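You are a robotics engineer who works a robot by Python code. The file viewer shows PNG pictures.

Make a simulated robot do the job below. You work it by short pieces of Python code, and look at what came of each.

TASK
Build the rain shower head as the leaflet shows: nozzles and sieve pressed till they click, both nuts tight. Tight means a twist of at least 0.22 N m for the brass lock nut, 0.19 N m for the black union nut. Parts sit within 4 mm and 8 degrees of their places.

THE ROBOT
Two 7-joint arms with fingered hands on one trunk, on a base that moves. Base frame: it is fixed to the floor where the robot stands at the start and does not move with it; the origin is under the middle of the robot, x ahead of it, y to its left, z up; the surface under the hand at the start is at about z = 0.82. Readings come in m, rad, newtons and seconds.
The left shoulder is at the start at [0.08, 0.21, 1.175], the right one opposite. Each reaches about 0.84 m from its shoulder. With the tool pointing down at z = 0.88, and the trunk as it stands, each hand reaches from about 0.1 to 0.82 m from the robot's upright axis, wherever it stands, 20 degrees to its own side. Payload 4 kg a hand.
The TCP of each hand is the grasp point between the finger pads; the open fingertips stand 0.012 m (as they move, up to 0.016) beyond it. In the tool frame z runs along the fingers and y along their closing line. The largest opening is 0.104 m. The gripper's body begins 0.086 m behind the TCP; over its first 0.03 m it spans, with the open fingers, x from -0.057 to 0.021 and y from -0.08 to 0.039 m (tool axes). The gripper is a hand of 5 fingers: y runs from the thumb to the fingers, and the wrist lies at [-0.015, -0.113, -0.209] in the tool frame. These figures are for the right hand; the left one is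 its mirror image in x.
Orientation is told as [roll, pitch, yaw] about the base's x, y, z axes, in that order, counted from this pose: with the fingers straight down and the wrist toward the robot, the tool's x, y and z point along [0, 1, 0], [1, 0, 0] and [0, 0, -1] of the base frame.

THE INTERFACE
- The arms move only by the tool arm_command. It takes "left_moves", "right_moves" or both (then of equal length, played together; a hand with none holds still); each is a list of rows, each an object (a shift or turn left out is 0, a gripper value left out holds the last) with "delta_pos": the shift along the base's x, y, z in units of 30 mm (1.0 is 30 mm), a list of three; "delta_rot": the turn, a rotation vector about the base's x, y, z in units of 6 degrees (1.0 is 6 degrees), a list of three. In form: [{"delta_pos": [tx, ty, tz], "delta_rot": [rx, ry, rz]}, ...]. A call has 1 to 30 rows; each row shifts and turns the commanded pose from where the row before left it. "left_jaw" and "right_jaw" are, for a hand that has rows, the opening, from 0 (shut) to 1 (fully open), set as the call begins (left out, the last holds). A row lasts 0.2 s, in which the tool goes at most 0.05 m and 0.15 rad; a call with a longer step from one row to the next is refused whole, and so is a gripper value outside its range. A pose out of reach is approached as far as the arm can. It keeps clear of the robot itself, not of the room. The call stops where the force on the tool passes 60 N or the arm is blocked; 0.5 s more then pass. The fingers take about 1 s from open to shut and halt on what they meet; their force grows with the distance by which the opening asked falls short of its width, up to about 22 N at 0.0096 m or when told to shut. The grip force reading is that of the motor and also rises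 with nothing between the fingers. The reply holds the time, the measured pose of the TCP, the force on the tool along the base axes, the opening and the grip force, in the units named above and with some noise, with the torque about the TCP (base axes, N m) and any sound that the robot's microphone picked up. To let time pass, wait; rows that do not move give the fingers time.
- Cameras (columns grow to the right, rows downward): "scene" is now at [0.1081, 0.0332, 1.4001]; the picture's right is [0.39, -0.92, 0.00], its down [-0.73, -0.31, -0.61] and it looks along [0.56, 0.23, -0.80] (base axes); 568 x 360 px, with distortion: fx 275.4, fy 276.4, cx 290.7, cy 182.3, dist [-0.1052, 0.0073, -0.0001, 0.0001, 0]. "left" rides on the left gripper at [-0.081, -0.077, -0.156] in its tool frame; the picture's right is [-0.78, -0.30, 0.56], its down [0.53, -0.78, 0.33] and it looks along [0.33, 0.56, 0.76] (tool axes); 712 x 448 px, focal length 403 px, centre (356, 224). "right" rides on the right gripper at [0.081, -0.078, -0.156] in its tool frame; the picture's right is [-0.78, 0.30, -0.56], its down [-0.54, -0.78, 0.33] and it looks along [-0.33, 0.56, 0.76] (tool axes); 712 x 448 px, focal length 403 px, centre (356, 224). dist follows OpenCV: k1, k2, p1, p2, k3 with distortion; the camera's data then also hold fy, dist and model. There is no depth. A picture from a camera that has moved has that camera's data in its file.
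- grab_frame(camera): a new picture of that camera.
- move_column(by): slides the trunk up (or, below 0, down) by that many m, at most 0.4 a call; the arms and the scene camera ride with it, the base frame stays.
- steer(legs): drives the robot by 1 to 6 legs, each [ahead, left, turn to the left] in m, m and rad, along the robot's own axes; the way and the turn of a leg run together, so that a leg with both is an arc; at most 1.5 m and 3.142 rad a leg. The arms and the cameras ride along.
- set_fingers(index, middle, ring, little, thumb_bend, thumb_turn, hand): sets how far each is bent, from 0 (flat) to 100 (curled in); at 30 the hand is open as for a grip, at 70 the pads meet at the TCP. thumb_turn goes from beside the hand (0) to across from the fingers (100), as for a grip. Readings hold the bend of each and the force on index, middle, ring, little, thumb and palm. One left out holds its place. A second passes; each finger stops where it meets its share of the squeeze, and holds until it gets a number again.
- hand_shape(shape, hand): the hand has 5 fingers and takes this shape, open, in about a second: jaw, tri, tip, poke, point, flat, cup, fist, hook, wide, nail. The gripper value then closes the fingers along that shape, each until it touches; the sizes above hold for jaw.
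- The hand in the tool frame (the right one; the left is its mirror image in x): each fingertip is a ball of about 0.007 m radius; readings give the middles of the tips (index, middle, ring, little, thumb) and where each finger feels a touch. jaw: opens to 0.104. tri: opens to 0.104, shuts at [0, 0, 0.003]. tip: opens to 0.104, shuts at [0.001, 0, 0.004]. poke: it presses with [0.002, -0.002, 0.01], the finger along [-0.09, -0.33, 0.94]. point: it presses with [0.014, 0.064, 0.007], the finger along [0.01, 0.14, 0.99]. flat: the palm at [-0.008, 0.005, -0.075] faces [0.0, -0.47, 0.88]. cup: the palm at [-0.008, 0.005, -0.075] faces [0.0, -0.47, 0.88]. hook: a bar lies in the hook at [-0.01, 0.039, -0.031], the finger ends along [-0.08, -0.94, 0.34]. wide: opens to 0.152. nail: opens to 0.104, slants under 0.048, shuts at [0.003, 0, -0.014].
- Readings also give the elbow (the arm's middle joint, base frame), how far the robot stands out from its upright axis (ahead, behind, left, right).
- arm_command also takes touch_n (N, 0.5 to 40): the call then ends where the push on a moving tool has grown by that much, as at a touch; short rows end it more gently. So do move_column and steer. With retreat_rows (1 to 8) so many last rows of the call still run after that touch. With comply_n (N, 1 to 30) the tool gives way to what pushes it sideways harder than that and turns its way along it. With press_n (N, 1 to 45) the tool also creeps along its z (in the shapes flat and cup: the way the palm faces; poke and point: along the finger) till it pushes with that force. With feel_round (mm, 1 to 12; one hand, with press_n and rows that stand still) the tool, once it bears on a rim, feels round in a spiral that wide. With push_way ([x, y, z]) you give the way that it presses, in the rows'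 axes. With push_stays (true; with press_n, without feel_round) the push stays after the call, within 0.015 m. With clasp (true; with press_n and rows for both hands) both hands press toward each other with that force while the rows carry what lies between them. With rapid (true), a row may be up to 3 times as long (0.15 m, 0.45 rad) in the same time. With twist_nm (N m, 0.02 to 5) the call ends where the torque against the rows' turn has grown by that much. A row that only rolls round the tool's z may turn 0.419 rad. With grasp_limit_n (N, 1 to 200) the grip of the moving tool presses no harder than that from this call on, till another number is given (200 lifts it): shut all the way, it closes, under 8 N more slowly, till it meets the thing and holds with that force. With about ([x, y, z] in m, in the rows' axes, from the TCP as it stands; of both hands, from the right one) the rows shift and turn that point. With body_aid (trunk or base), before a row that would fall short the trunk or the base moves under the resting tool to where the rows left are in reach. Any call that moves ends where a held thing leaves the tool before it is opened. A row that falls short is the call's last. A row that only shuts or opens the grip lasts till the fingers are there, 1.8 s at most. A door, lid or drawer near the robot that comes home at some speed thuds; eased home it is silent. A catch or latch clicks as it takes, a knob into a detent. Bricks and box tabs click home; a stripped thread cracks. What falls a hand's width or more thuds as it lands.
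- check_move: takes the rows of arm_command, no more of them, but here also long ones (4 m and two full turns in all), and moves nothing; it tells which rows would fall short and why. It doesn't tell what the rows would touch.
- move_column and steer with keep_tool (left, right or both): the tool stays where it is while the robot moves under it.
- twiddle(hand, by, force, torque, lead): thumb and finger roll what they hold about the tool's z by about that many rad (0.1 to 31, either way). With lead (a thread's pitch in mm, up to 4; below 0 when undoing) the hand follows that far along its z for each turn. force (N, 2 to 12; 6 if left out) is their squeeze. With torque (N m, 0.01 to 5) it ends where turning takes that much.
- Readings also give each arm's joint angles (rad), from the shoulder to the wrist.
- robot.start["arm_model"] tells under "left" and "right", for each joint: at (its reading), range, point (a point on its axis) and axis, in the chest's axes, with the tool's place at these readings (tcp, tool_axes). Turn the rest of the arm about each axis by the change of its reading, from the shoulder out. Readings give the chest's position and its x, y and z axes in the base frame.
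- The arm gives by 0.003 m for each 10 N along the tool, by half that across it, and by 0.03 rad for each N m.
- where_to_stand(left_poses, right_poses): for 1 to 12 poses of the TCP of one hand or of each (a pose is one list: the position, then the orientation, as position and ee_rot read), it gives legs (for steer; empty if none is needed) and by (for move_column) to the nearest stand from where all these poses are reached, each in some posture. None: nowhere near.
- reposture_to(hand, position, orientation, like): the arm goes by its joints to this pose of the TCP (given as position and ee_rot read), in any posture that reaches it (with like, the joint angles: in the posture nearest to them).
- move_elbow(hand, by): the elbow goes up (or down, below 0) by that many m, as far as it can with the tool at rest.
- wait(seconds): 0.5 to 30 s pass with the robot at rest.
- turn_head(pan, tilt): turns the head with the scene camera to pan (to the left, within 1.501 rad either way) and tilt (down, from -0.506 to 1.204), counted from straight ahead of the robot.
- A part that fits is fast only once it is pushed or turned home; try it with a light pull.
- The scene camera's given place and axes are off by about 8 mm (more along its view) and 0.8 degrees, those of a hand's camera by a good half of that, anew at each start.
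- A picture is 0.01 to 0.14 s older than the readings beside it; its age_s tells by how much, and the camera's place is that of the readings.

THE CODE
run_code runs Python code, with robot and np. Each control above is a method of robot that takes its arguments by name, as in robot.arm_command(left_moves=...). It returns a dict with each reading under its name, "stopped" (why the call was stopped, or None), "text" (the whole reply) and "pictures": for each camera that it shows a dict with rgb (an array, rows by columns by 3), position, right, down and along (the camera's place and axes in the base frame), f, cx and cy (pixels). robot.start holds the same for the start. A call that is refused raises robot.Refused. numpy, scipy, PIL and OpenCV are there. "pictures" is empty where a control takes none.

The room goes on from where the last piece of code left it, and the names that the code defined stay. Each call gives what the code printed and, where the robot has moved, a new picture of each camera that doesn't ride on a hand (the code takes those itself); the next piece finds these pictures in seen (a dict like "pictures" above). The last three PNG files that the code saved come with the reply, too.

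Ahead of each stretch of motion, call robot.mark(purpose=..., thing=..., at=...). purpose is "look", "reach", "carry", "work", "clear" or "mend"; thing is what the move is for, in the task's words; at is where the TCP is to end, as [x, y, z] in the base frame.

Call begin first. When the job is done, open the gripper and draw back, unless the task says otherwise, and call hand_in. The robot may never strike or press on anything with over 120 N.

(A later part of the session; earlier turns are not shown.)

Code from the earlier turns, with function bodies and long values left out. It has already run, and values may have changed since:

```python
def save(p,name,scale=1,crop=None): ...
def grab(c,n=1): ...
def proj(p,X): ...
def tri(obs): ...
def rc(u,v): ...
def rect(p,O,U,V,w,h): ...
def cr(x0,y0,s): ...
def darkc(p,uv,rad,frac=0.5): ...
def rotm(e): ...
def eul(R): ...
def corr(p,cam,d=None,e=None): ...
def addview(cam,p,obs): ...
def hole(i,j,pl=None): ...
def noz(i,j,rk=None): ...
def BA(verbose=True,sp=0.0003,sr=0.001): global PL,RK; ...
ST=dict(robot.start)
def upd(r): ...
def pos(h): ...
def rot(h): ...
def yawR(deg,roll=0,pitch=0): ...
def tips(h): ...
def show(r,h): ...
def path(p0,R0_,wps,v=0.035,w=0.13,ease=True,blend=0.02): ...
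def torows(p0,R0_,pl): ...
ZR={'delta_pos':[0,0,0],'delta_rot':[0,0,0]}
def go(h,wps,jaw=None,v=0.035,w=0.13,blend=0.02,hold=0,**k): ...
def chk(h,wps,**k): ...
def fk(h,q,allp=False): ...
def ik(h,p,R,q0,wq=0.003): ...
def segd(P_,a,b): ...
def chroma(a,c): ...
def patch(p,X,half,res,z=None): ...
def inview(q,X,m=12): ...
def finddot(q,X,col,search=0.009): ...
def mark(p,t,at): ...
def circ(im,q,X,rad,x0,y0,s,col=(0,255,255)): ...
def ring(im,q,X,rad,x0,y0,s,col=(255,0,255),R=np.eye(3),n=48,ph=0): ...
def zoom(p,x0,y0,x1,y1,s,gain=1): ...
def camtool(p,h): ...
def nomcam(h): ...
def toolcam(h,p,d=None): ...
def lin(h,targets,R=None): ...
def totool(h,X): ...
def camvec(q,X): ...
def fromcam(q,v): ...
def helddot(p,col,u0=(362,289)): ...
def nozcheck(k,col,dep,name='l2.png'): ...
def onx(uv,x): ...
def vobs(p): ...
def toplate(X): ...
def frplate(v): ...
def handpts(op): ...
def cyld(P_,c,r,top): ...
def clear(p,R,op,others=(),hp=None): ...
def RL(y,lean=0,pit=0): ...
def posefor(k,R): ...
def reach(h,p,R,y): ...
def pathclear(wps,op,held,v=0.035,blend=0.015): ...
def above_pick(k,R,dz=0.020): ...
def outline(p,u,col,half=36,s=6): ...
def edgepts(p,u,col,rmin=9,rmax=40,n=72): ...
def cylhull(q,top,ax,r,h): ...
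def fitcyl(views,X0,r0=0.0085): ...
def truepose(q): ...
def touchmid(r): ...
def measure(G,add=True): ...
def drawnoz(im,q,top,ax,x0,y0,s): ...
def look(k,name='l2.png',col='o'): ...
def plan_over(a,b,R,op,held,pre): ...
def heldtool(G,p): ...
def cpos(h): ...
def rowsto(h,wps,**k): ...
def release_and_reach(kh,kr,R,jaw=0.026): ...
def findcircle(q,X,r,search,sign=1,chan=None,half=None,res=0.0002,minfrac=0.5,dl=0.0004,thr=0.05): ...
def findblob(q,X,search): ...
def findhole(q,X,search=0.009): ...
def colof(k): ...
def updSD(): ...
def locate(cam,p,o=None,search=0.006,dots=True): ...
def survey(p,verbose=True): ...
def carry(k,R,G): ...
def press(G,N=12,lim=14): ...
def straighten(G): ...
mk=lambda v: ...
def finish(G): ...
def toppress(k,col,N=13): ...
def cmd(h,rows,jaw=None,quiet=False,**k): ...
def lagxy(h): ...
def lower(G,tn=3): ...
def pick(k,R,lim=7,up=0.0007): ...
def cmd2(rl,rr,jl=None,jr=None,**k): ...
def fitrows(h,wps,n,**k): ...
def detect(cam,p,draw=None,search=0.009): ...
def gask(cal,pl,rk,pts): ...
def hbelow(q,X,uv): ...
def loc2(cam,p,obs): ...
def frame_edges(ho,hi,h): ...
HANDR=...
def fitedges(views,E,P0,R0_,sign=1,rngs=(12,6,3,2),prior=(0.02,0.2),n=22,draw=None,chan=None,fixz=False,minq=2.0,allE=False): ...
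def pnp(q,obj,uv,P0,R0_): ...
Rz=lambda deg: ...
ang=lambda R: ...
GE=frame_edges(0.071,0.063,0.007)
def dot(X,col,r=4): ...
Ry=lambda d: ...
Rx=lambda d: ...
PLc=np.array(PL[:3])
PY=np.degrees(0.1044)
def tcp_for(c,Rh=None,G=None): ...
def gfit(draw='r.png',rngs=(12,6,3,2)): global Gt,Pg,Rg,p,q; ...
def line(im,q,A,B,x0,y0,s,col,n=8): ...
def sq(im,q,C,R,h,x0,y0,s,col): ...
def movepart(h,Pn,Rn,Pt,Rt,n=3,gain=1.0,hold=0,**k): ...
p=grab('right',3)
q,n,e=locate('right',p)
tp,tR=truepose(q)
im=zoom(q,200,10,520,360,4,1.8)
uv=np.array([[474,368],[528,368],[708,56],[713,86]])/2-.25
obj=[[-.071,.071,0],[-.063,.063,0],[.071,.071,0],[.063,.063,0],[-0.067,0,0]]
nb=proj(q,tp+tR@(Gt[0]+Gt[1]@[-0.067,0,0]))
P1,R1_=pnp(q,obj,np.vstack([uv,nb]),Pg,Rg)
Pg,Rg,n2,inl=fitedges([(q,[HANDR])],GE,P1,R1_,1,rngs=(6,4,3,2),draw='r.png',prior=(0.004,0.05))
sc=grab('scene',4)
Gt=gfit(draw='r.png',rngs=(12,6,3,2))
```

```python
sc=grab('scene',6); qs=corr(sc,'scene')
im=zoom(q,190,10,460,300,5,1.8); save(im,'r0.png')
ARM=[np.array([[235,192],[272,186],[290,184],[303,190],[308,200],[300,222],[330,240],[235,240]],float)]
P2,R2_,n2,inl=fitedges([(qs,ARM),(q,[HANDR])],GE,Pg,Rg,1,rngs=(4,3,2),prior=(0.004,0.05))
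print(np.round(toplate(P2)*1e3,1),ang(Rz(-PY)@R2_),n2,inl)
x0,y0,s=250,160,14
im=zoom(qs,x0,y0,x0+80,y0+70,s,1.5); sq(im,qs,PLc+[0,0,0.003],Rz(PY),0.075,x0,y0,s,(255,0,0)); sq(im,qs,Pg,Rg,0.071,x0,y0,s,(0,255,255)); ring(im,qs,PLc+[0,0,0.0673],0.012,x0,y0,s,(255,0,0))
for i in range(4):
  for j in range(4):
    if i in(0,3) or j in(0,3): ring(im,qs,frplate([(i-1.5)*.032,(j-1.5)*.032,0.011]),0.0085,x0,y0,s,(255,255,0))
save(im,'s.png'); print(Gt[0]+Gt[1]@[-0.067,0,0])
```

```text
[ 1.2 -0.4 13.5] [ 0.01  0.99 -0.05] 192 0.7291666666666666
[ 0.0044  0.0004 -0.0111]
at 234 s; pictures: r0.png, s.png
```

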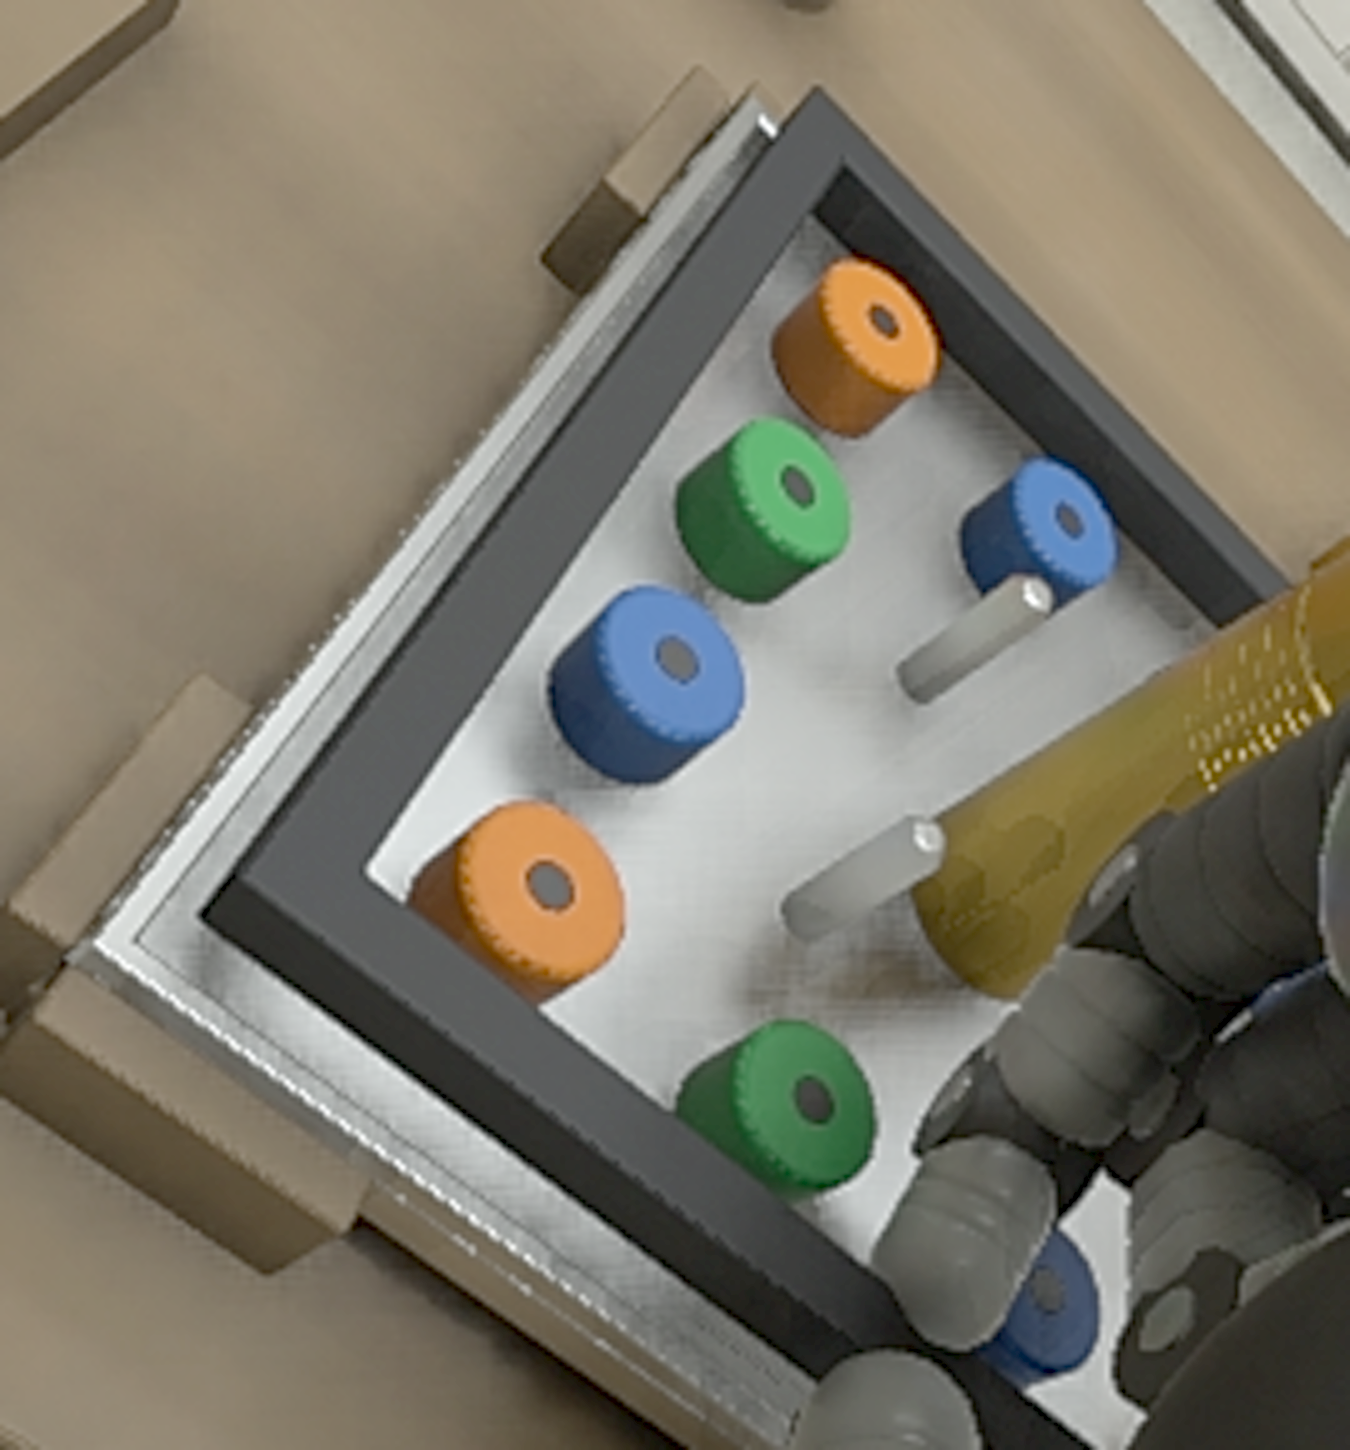

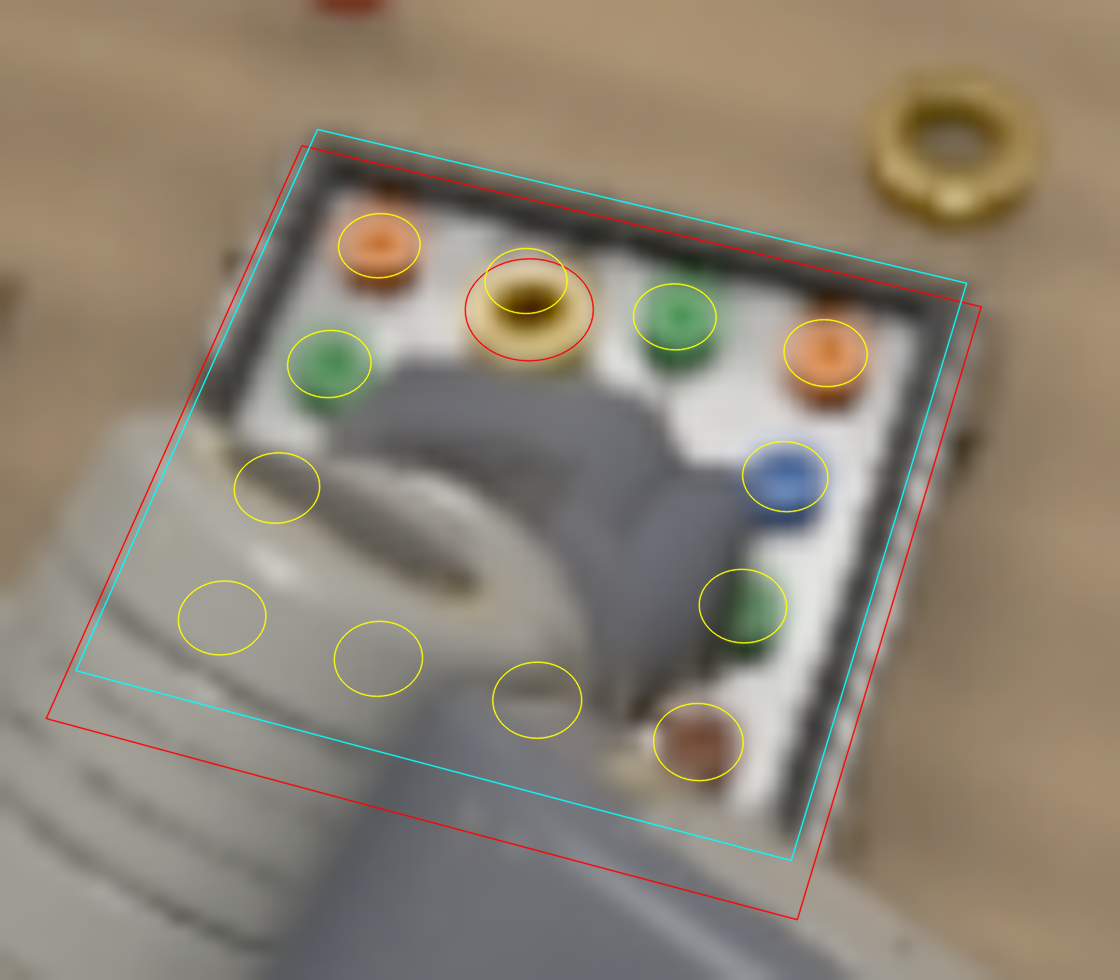

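```python
r=cmd('right',[mk([-0.0004,0,-0.0016])]*2+[mk([0,0,-0.0016])]*5,touch_n=2.5)
def gfit2(draw='r.png',rngs=(8,4,3,2),**k):
    global Gt,Pg,Rg,q,p,qs
    p=grab('right',3); q,n,e=locate('right',p); q['hand']='right'; tp,tR=truepose(q); qs=corr(grab('scene',4),'scene')
    Pg,Rg,n2,inl=fitedges([(q,[HANDR]),(qs,ARM)],GE,tp+tR@Gt[0],tR@Gt[1],1,rngs=rngs,draw=draw,prior=(0.004,0.05),**k)
    print('loc',n,None if e is None else np.round(e*1e3,1),'gasket in plate',np.round(toplate(Pg)*1e3,1),ang(Rz(-PY)@Rg),n2,inl)
    Gt=(tR.T@(Pg-tp),tR.T@Rg)
gfit2(); save(zoom(q,190,10,460,300,5,1.8),'r0.png')
```

```text
clock=235.7 | position=[0.4518, 0.2053, 0.8434] | ee_rot=[-0.06, -0.03, 0.16] | wrist_force=[-0.4, -0.3, -1.1] | torque=[0.03, 0.01, -0.03] | grip_width=0.0028 | gripper_force=11.8 | finger forces=[10.5, 0.0, 0.1, 0.0, 11.0, 0.0]
   STOP: stopped in row 5 (right hand): the force on the tool changed by as much as was asked; the commanded pose now lies on the row's line, as far along as the tool got
   extra: {'right_touch': [[0.0033, 0.0021, -0.0123], None, None, None, [0.0034, -0.0058, -0.0125]], "right joints allow a turn about the tool's z of": [0.698, -1.92], 'stopped in row 5 (right hand)': "the force on the tool changed by as much as was asked; the commanded pose now lies on the row's line, as far along as the tool got"}
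loc 7 [ 0.2  1.2  0.2 -0.4  0.2  2.1] gasket in plate [1.4 0.6 8.4] [0.07 0.28 0.13] 190 0.6789473684210526
at 236 s; pictures: scene, r.png, r0.png
```

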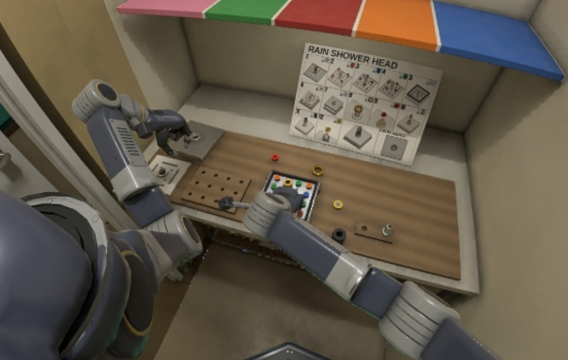

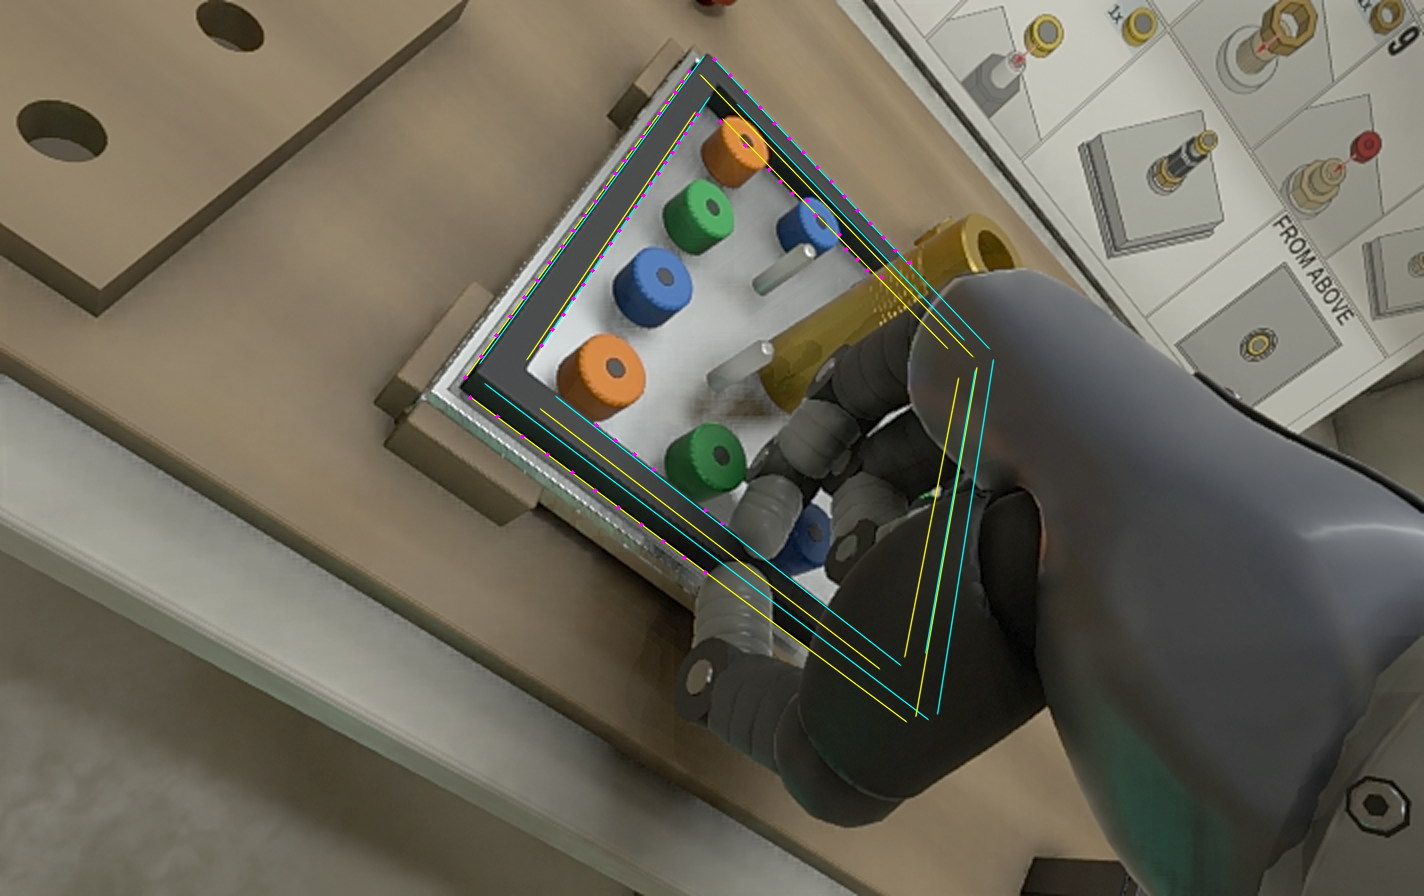

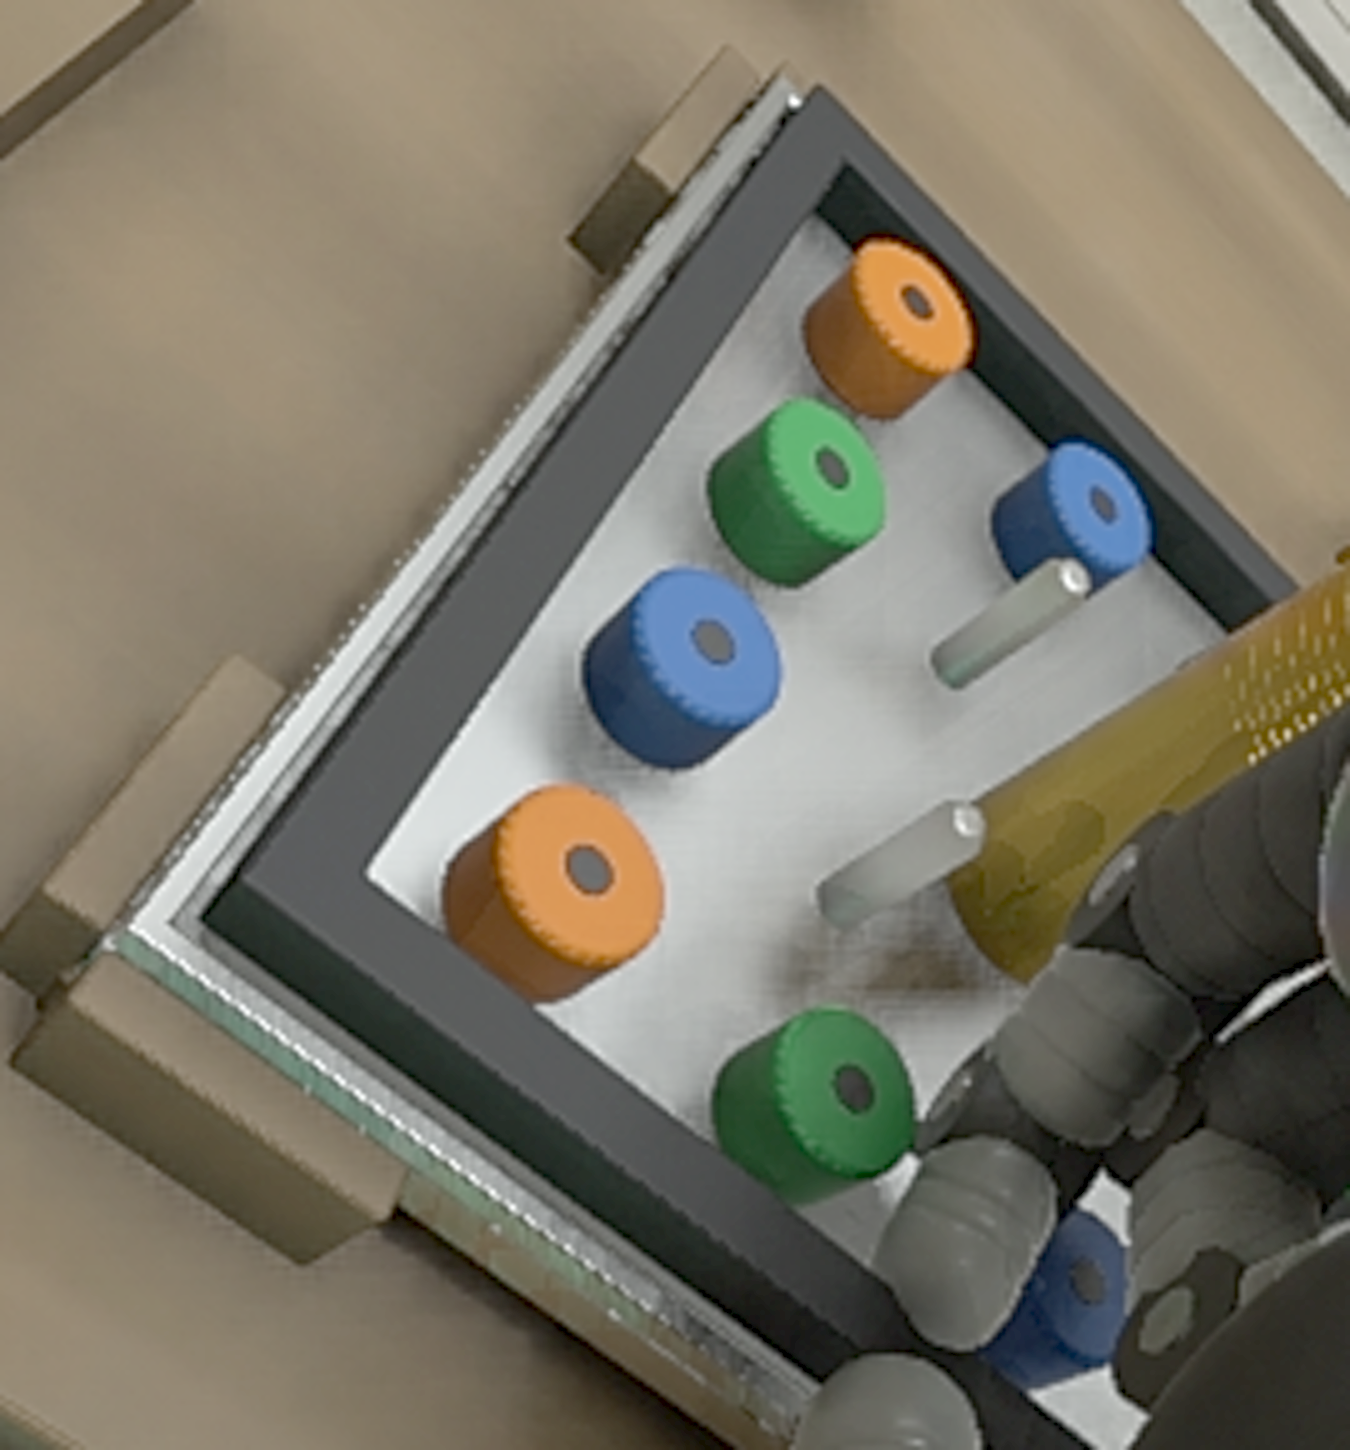

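```python
r=cmd('right',[mk([-0.0003,0,-0.0012])]*2+[mk([0,0,-0.0012])]*2+[ZR]*2,touch_n=3.2)
print(r.get('right_mean force'))
gfit2(); save(zoom(q,190,10,460,300,5,1.8),'r0.png')
```

```text
clock=236.9 | position=[0.4517, 0.2052, 0.8433] | ee_rot=[-0.06, -0.03, 0.16] | wrist_force=[-2.0, 0.5, -0.1] | torque=[0.03, 0.01, 0.02] | grip_width=0.0028 | gripper_force=12.3 | finger forces=[10.4, 0.1, 0.1, 0.0, 11.9, 0.0]
   STOP: stopped in row 4 (right hand): the force on the tool changed by as much as was asked; the commanded pose now lies on the row's line, as far along as the tool got
   extra: {'right_touch': [[0.003, 0.0026, -0.0128], None, None, None, [0.0025, -0.0068, -0.0115]], "right joints allow a turn about the tool's z of": [0.698, -1.92], 'stopped in row 4 (right hand)': "the force on the tool changed by as much as was asked; the commanded pose now lies on the row's line, as far along as the tool got"}
None
loc 7 [ 0.1  1.1  0.1 -0.5  0.3  2.2] gasket in plate [1.4 0.4 8.3] [-0.01  0.22  0.14] 190 0.6684210526315789
at 237 s; pictures: scene, r.png, r0.png
```

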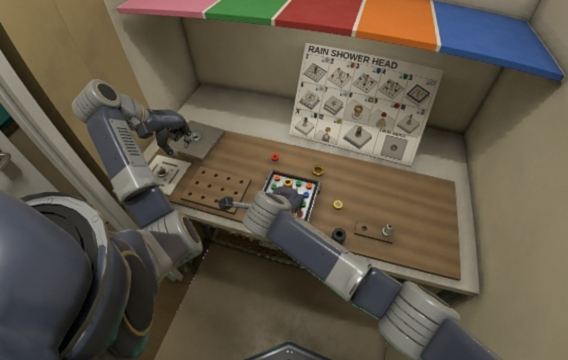

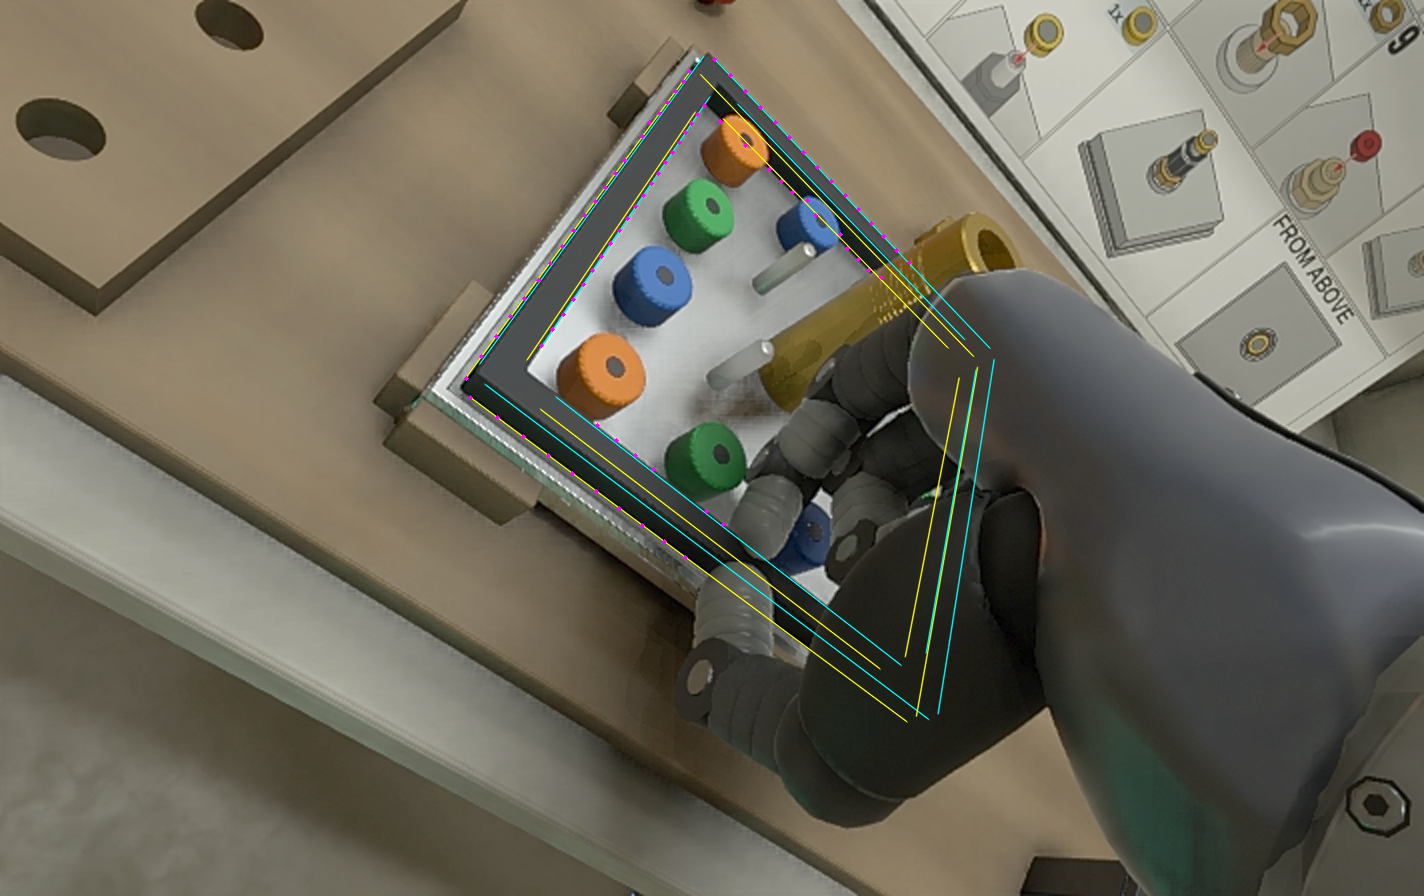

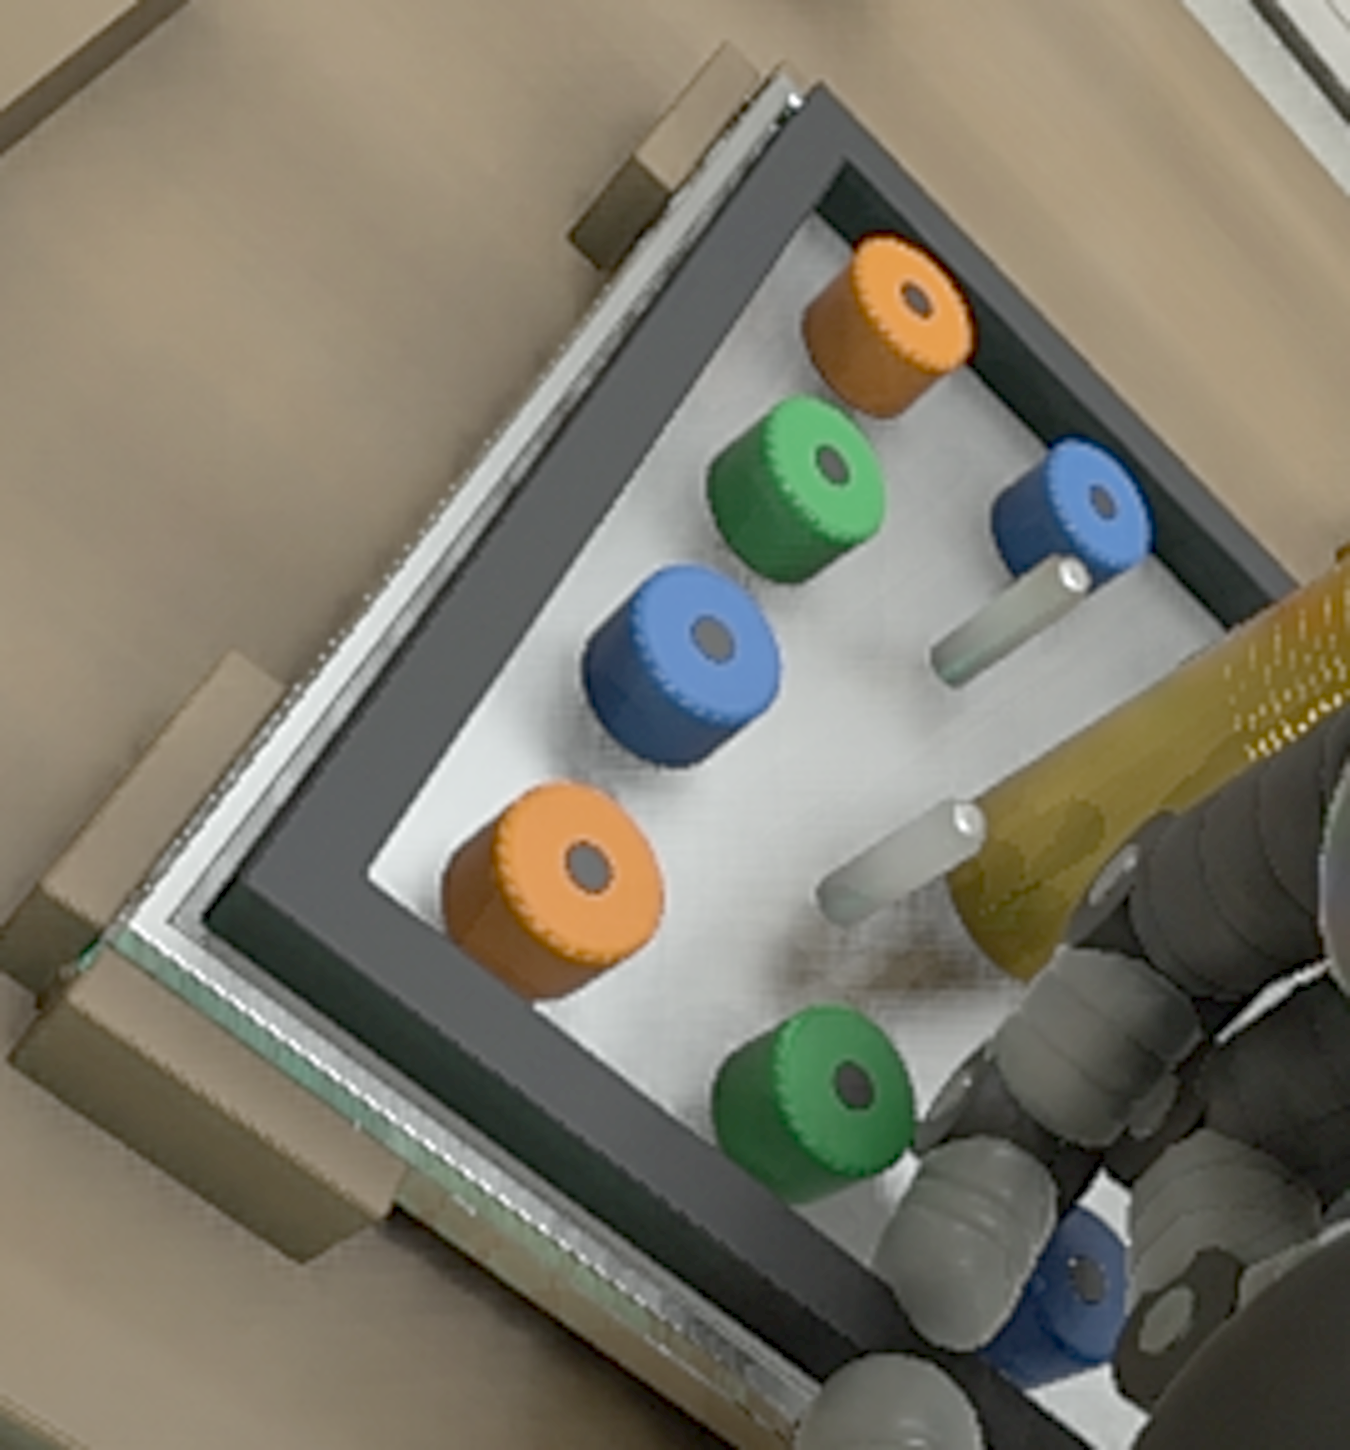

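```python
mark('clear','gasket',pos('right')+[0,0,0.02])
r=cmd('right',[ZR]*3+[mk([0,0,0.003]),mk([0,0,0.006]),mk([-0.001,0,0.009])],jaw=0.015)
p=grab('right',3); q,n,e=locate('right',p); q['hand']='right'; qs=corr(grab('scene',4),'scene')
Pg,Rg,n2,inl=fitedges([(q,[HANDR]),(qs,ARM)],GE,frplate([0,0,0.007]),Rz(PY),1,rngs=(8,4,3,2),draw='r.png',prior=(0.004,0.05))
print('loc',n,np.round(e*1e3,1),'gasket in plate',np.round(toplate(Pg)*1e3,1),ang(Rz(-PY)@Rg),n2,inl)
save(zoom(q,170,20,440,320,5,1.8),'r0.png')
```

```text
clock=239.2 | position=[0.4503, 0.2064, 0.8608] | ee_rot=[-0.057, -0.031, 0.161] | wrist_force=[-1.7, 0.3, 0.0] | torque=[0.0, -0.07, 0.03] | grip_width=0.016 | gripper_force=0.0 | finger forces=[1.4, 0.1, 0.0, 0.0, 0.0, 0.0]
   extra: {'right_touch': [[0.0, 0.0539, -0.0376], None, None, None, None], "right joints allow a turn about the tool's z of": [0.873, -2.094]}
loc 6 [-0.3  0.8 -0.1 -0.1  0.1  1.4] gasket in plate [1.9 0.4 5.7] [ 0.29 -1.37  0.12] 194 0.7422680412371134
at 239 s; pictures: scene, r.png, r0.png
```

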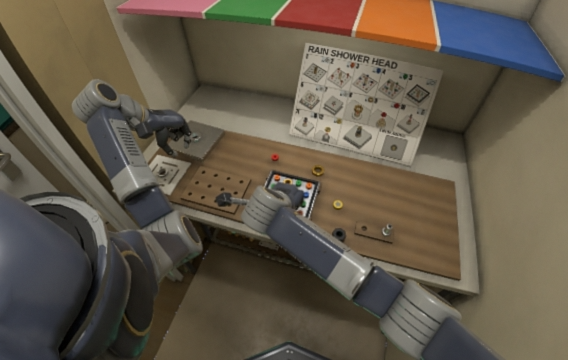

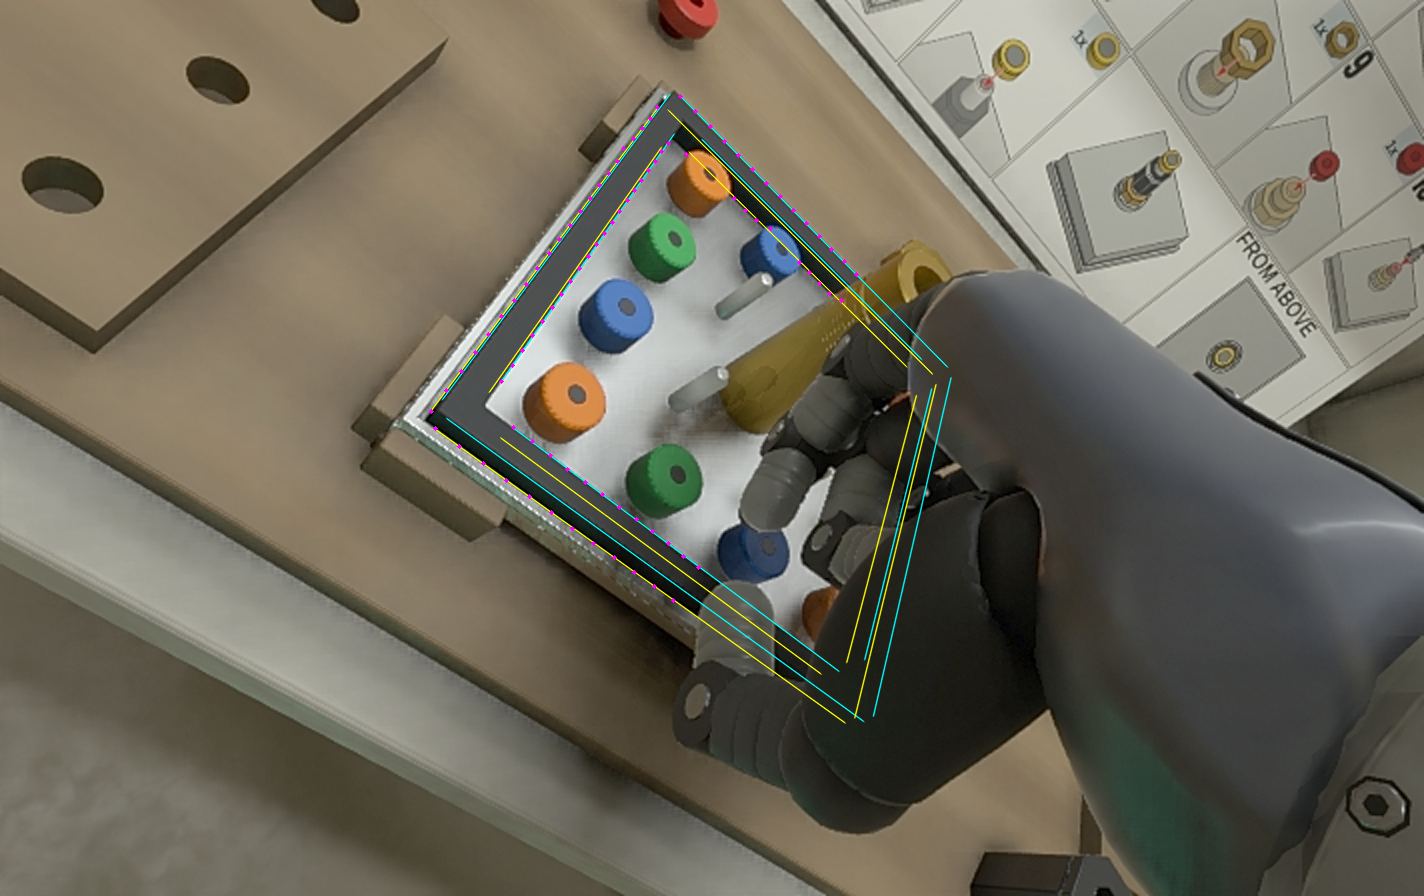

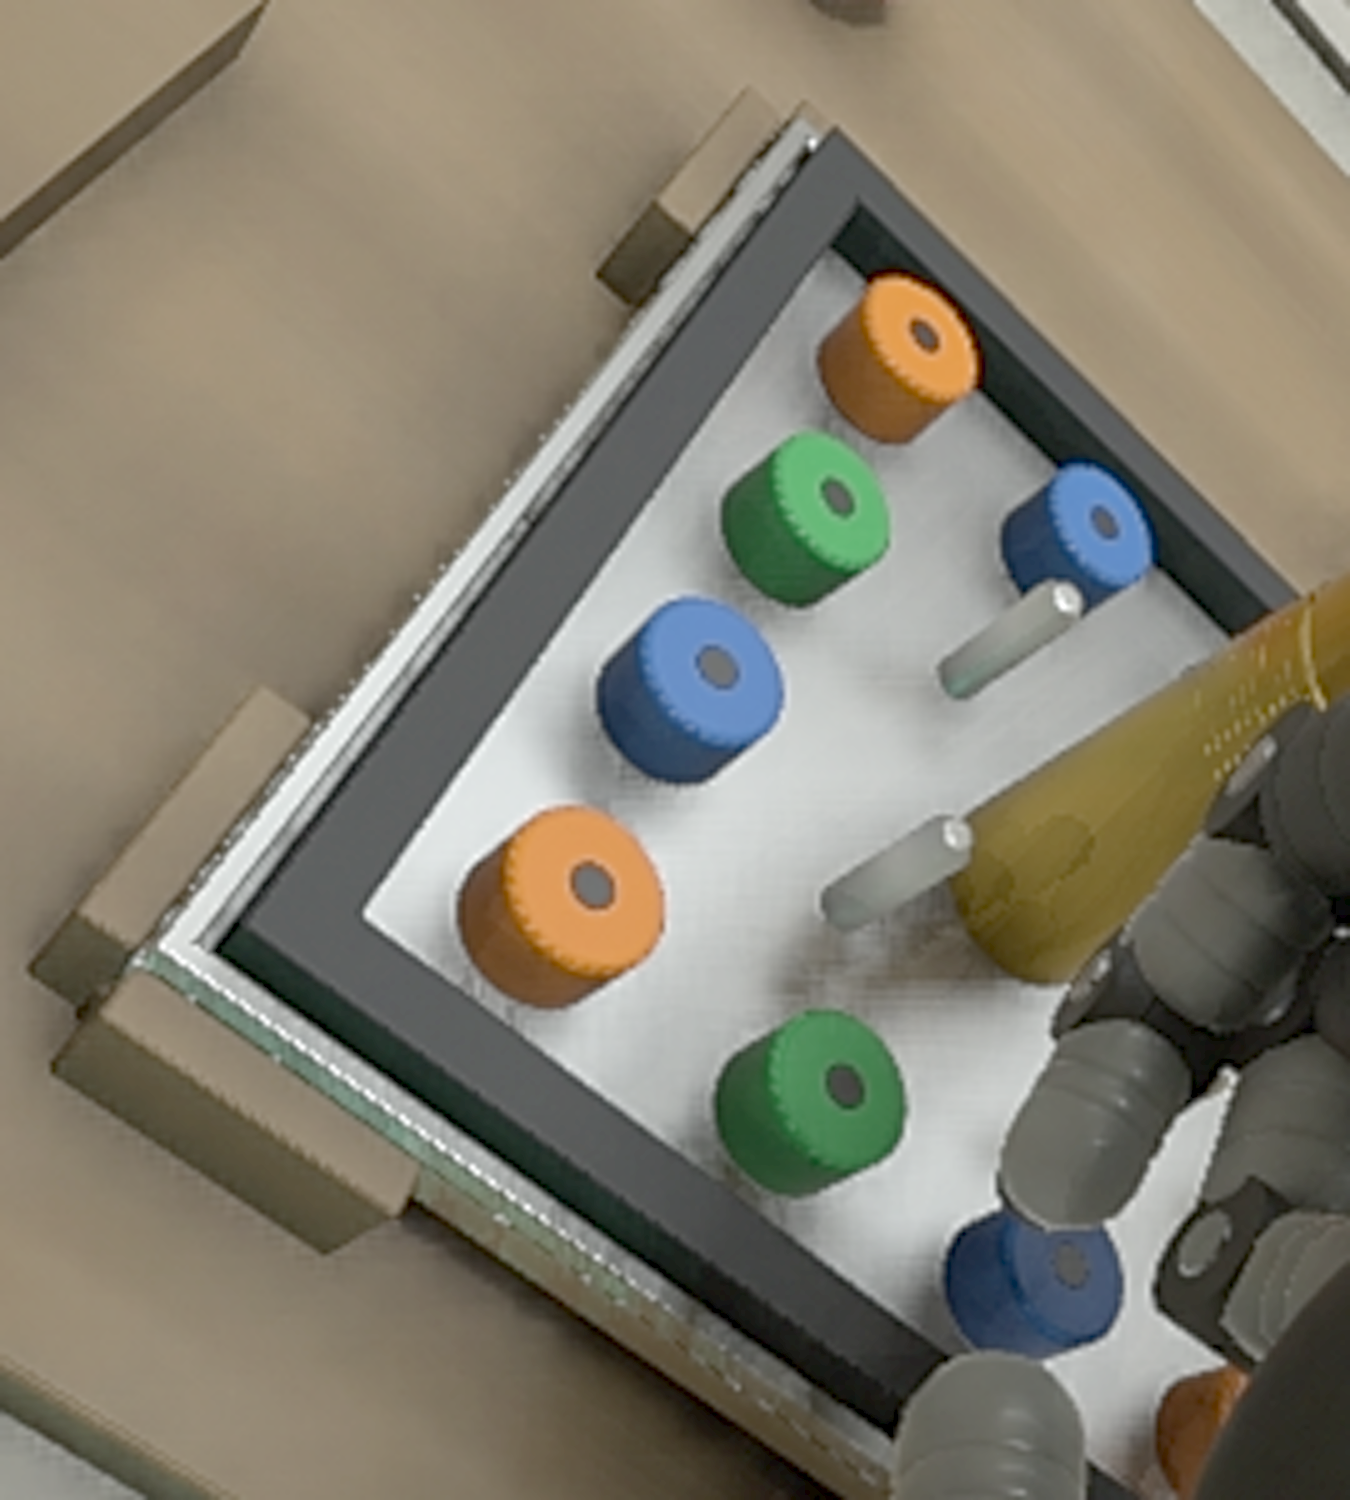

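```python
r=cmd('right',[mk([-0.004,0,0.002]),mk([-0.004,0,0.002])])
pA=grab('right',5); qA,n,e=locate('right',pA); qA['hand']='right'; print(n,np.round(e*1e3,1))
x0,y0,s=300,28,14
im=zoom(qA,x0,y0,x0+70,y0+70,s,1.8); im2=im.copy()
sq(im2,qA,PLc+[0,0,0.003],Rz(PY),0.075,x0,y0,s,(255,0,0)); sq(im2,qA,PLc+[0,0,0.003],Rz(PY),0.072,x0,y0,s,(255,128,0))
sq(im2,qA,PLc+[0,0,0.007],Rz(PY),0.071,x0,y0,s,(0,255,255)); sq(im2,qA,PLc+[0,0,0.007],Rz(PY),0.063,x0,y0,s,(0,255,255)); sq(im2,qA,PLc,Rz(PY),0.063,x0,y0,s,(255,255,0)); sq(im2,qA,PLc,Rz(PY),0.071,x0,y0,s,(255,255,0))
save(np.hstack([im,im2]),'r.png')
x0,y0=185,165
im=zoom(qA,x0,y0,x0+70,y0+70,s,1.8); im2=im.copy()
sq(im2,qA,PLc+[0,0,0.003],Rz(PY),0.075,x0,y0,s,(255,0,0)); sq(im2,qA,PLc+[0,0,0.003],Rz(PY),0.072,x0,y0,s,(255,128,0))
sq(im2,qA,PLc+[0,0,0.007],Rz(PY),0.071,x0,y0,s,(0,255,255)); sq(im2,qA,PLc+[0,0,0.007],Rz(PY),0.063,x0,y0,s,(0,255,255)); sq(im2,qA,PLc,Rz(PY),0.063,x0,y0,s,(255,255,0)); sq(im2,qA,PLc,Rz(PY),0.071,x0,y0,s,(255,255,0))
save(np.hstack([im,im2]),'r0.png')
```

```text
clock=240.0 | position=[0.4425, 0.2058, 0.8631] | ee_rot=[-0.057, -0.031, 0.161] | wrist_force=[-0.5, 0.3, 0.1] | torque=[0.0, 0.01, -0.03] | grip_width=0.0162 | gripper_force=0.0 | finger forces=[0.0, 0.1, 0.0, 0.0, 0.0, 0.0]
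   extra: {"right joints allow a turn about the tool's z of": [0.873, -2.094]}
6 [-0.3  1.8 -0.1 -0.  -0.1  0.8]
at 240 s; pictures: scene, r.png, r0.png
```

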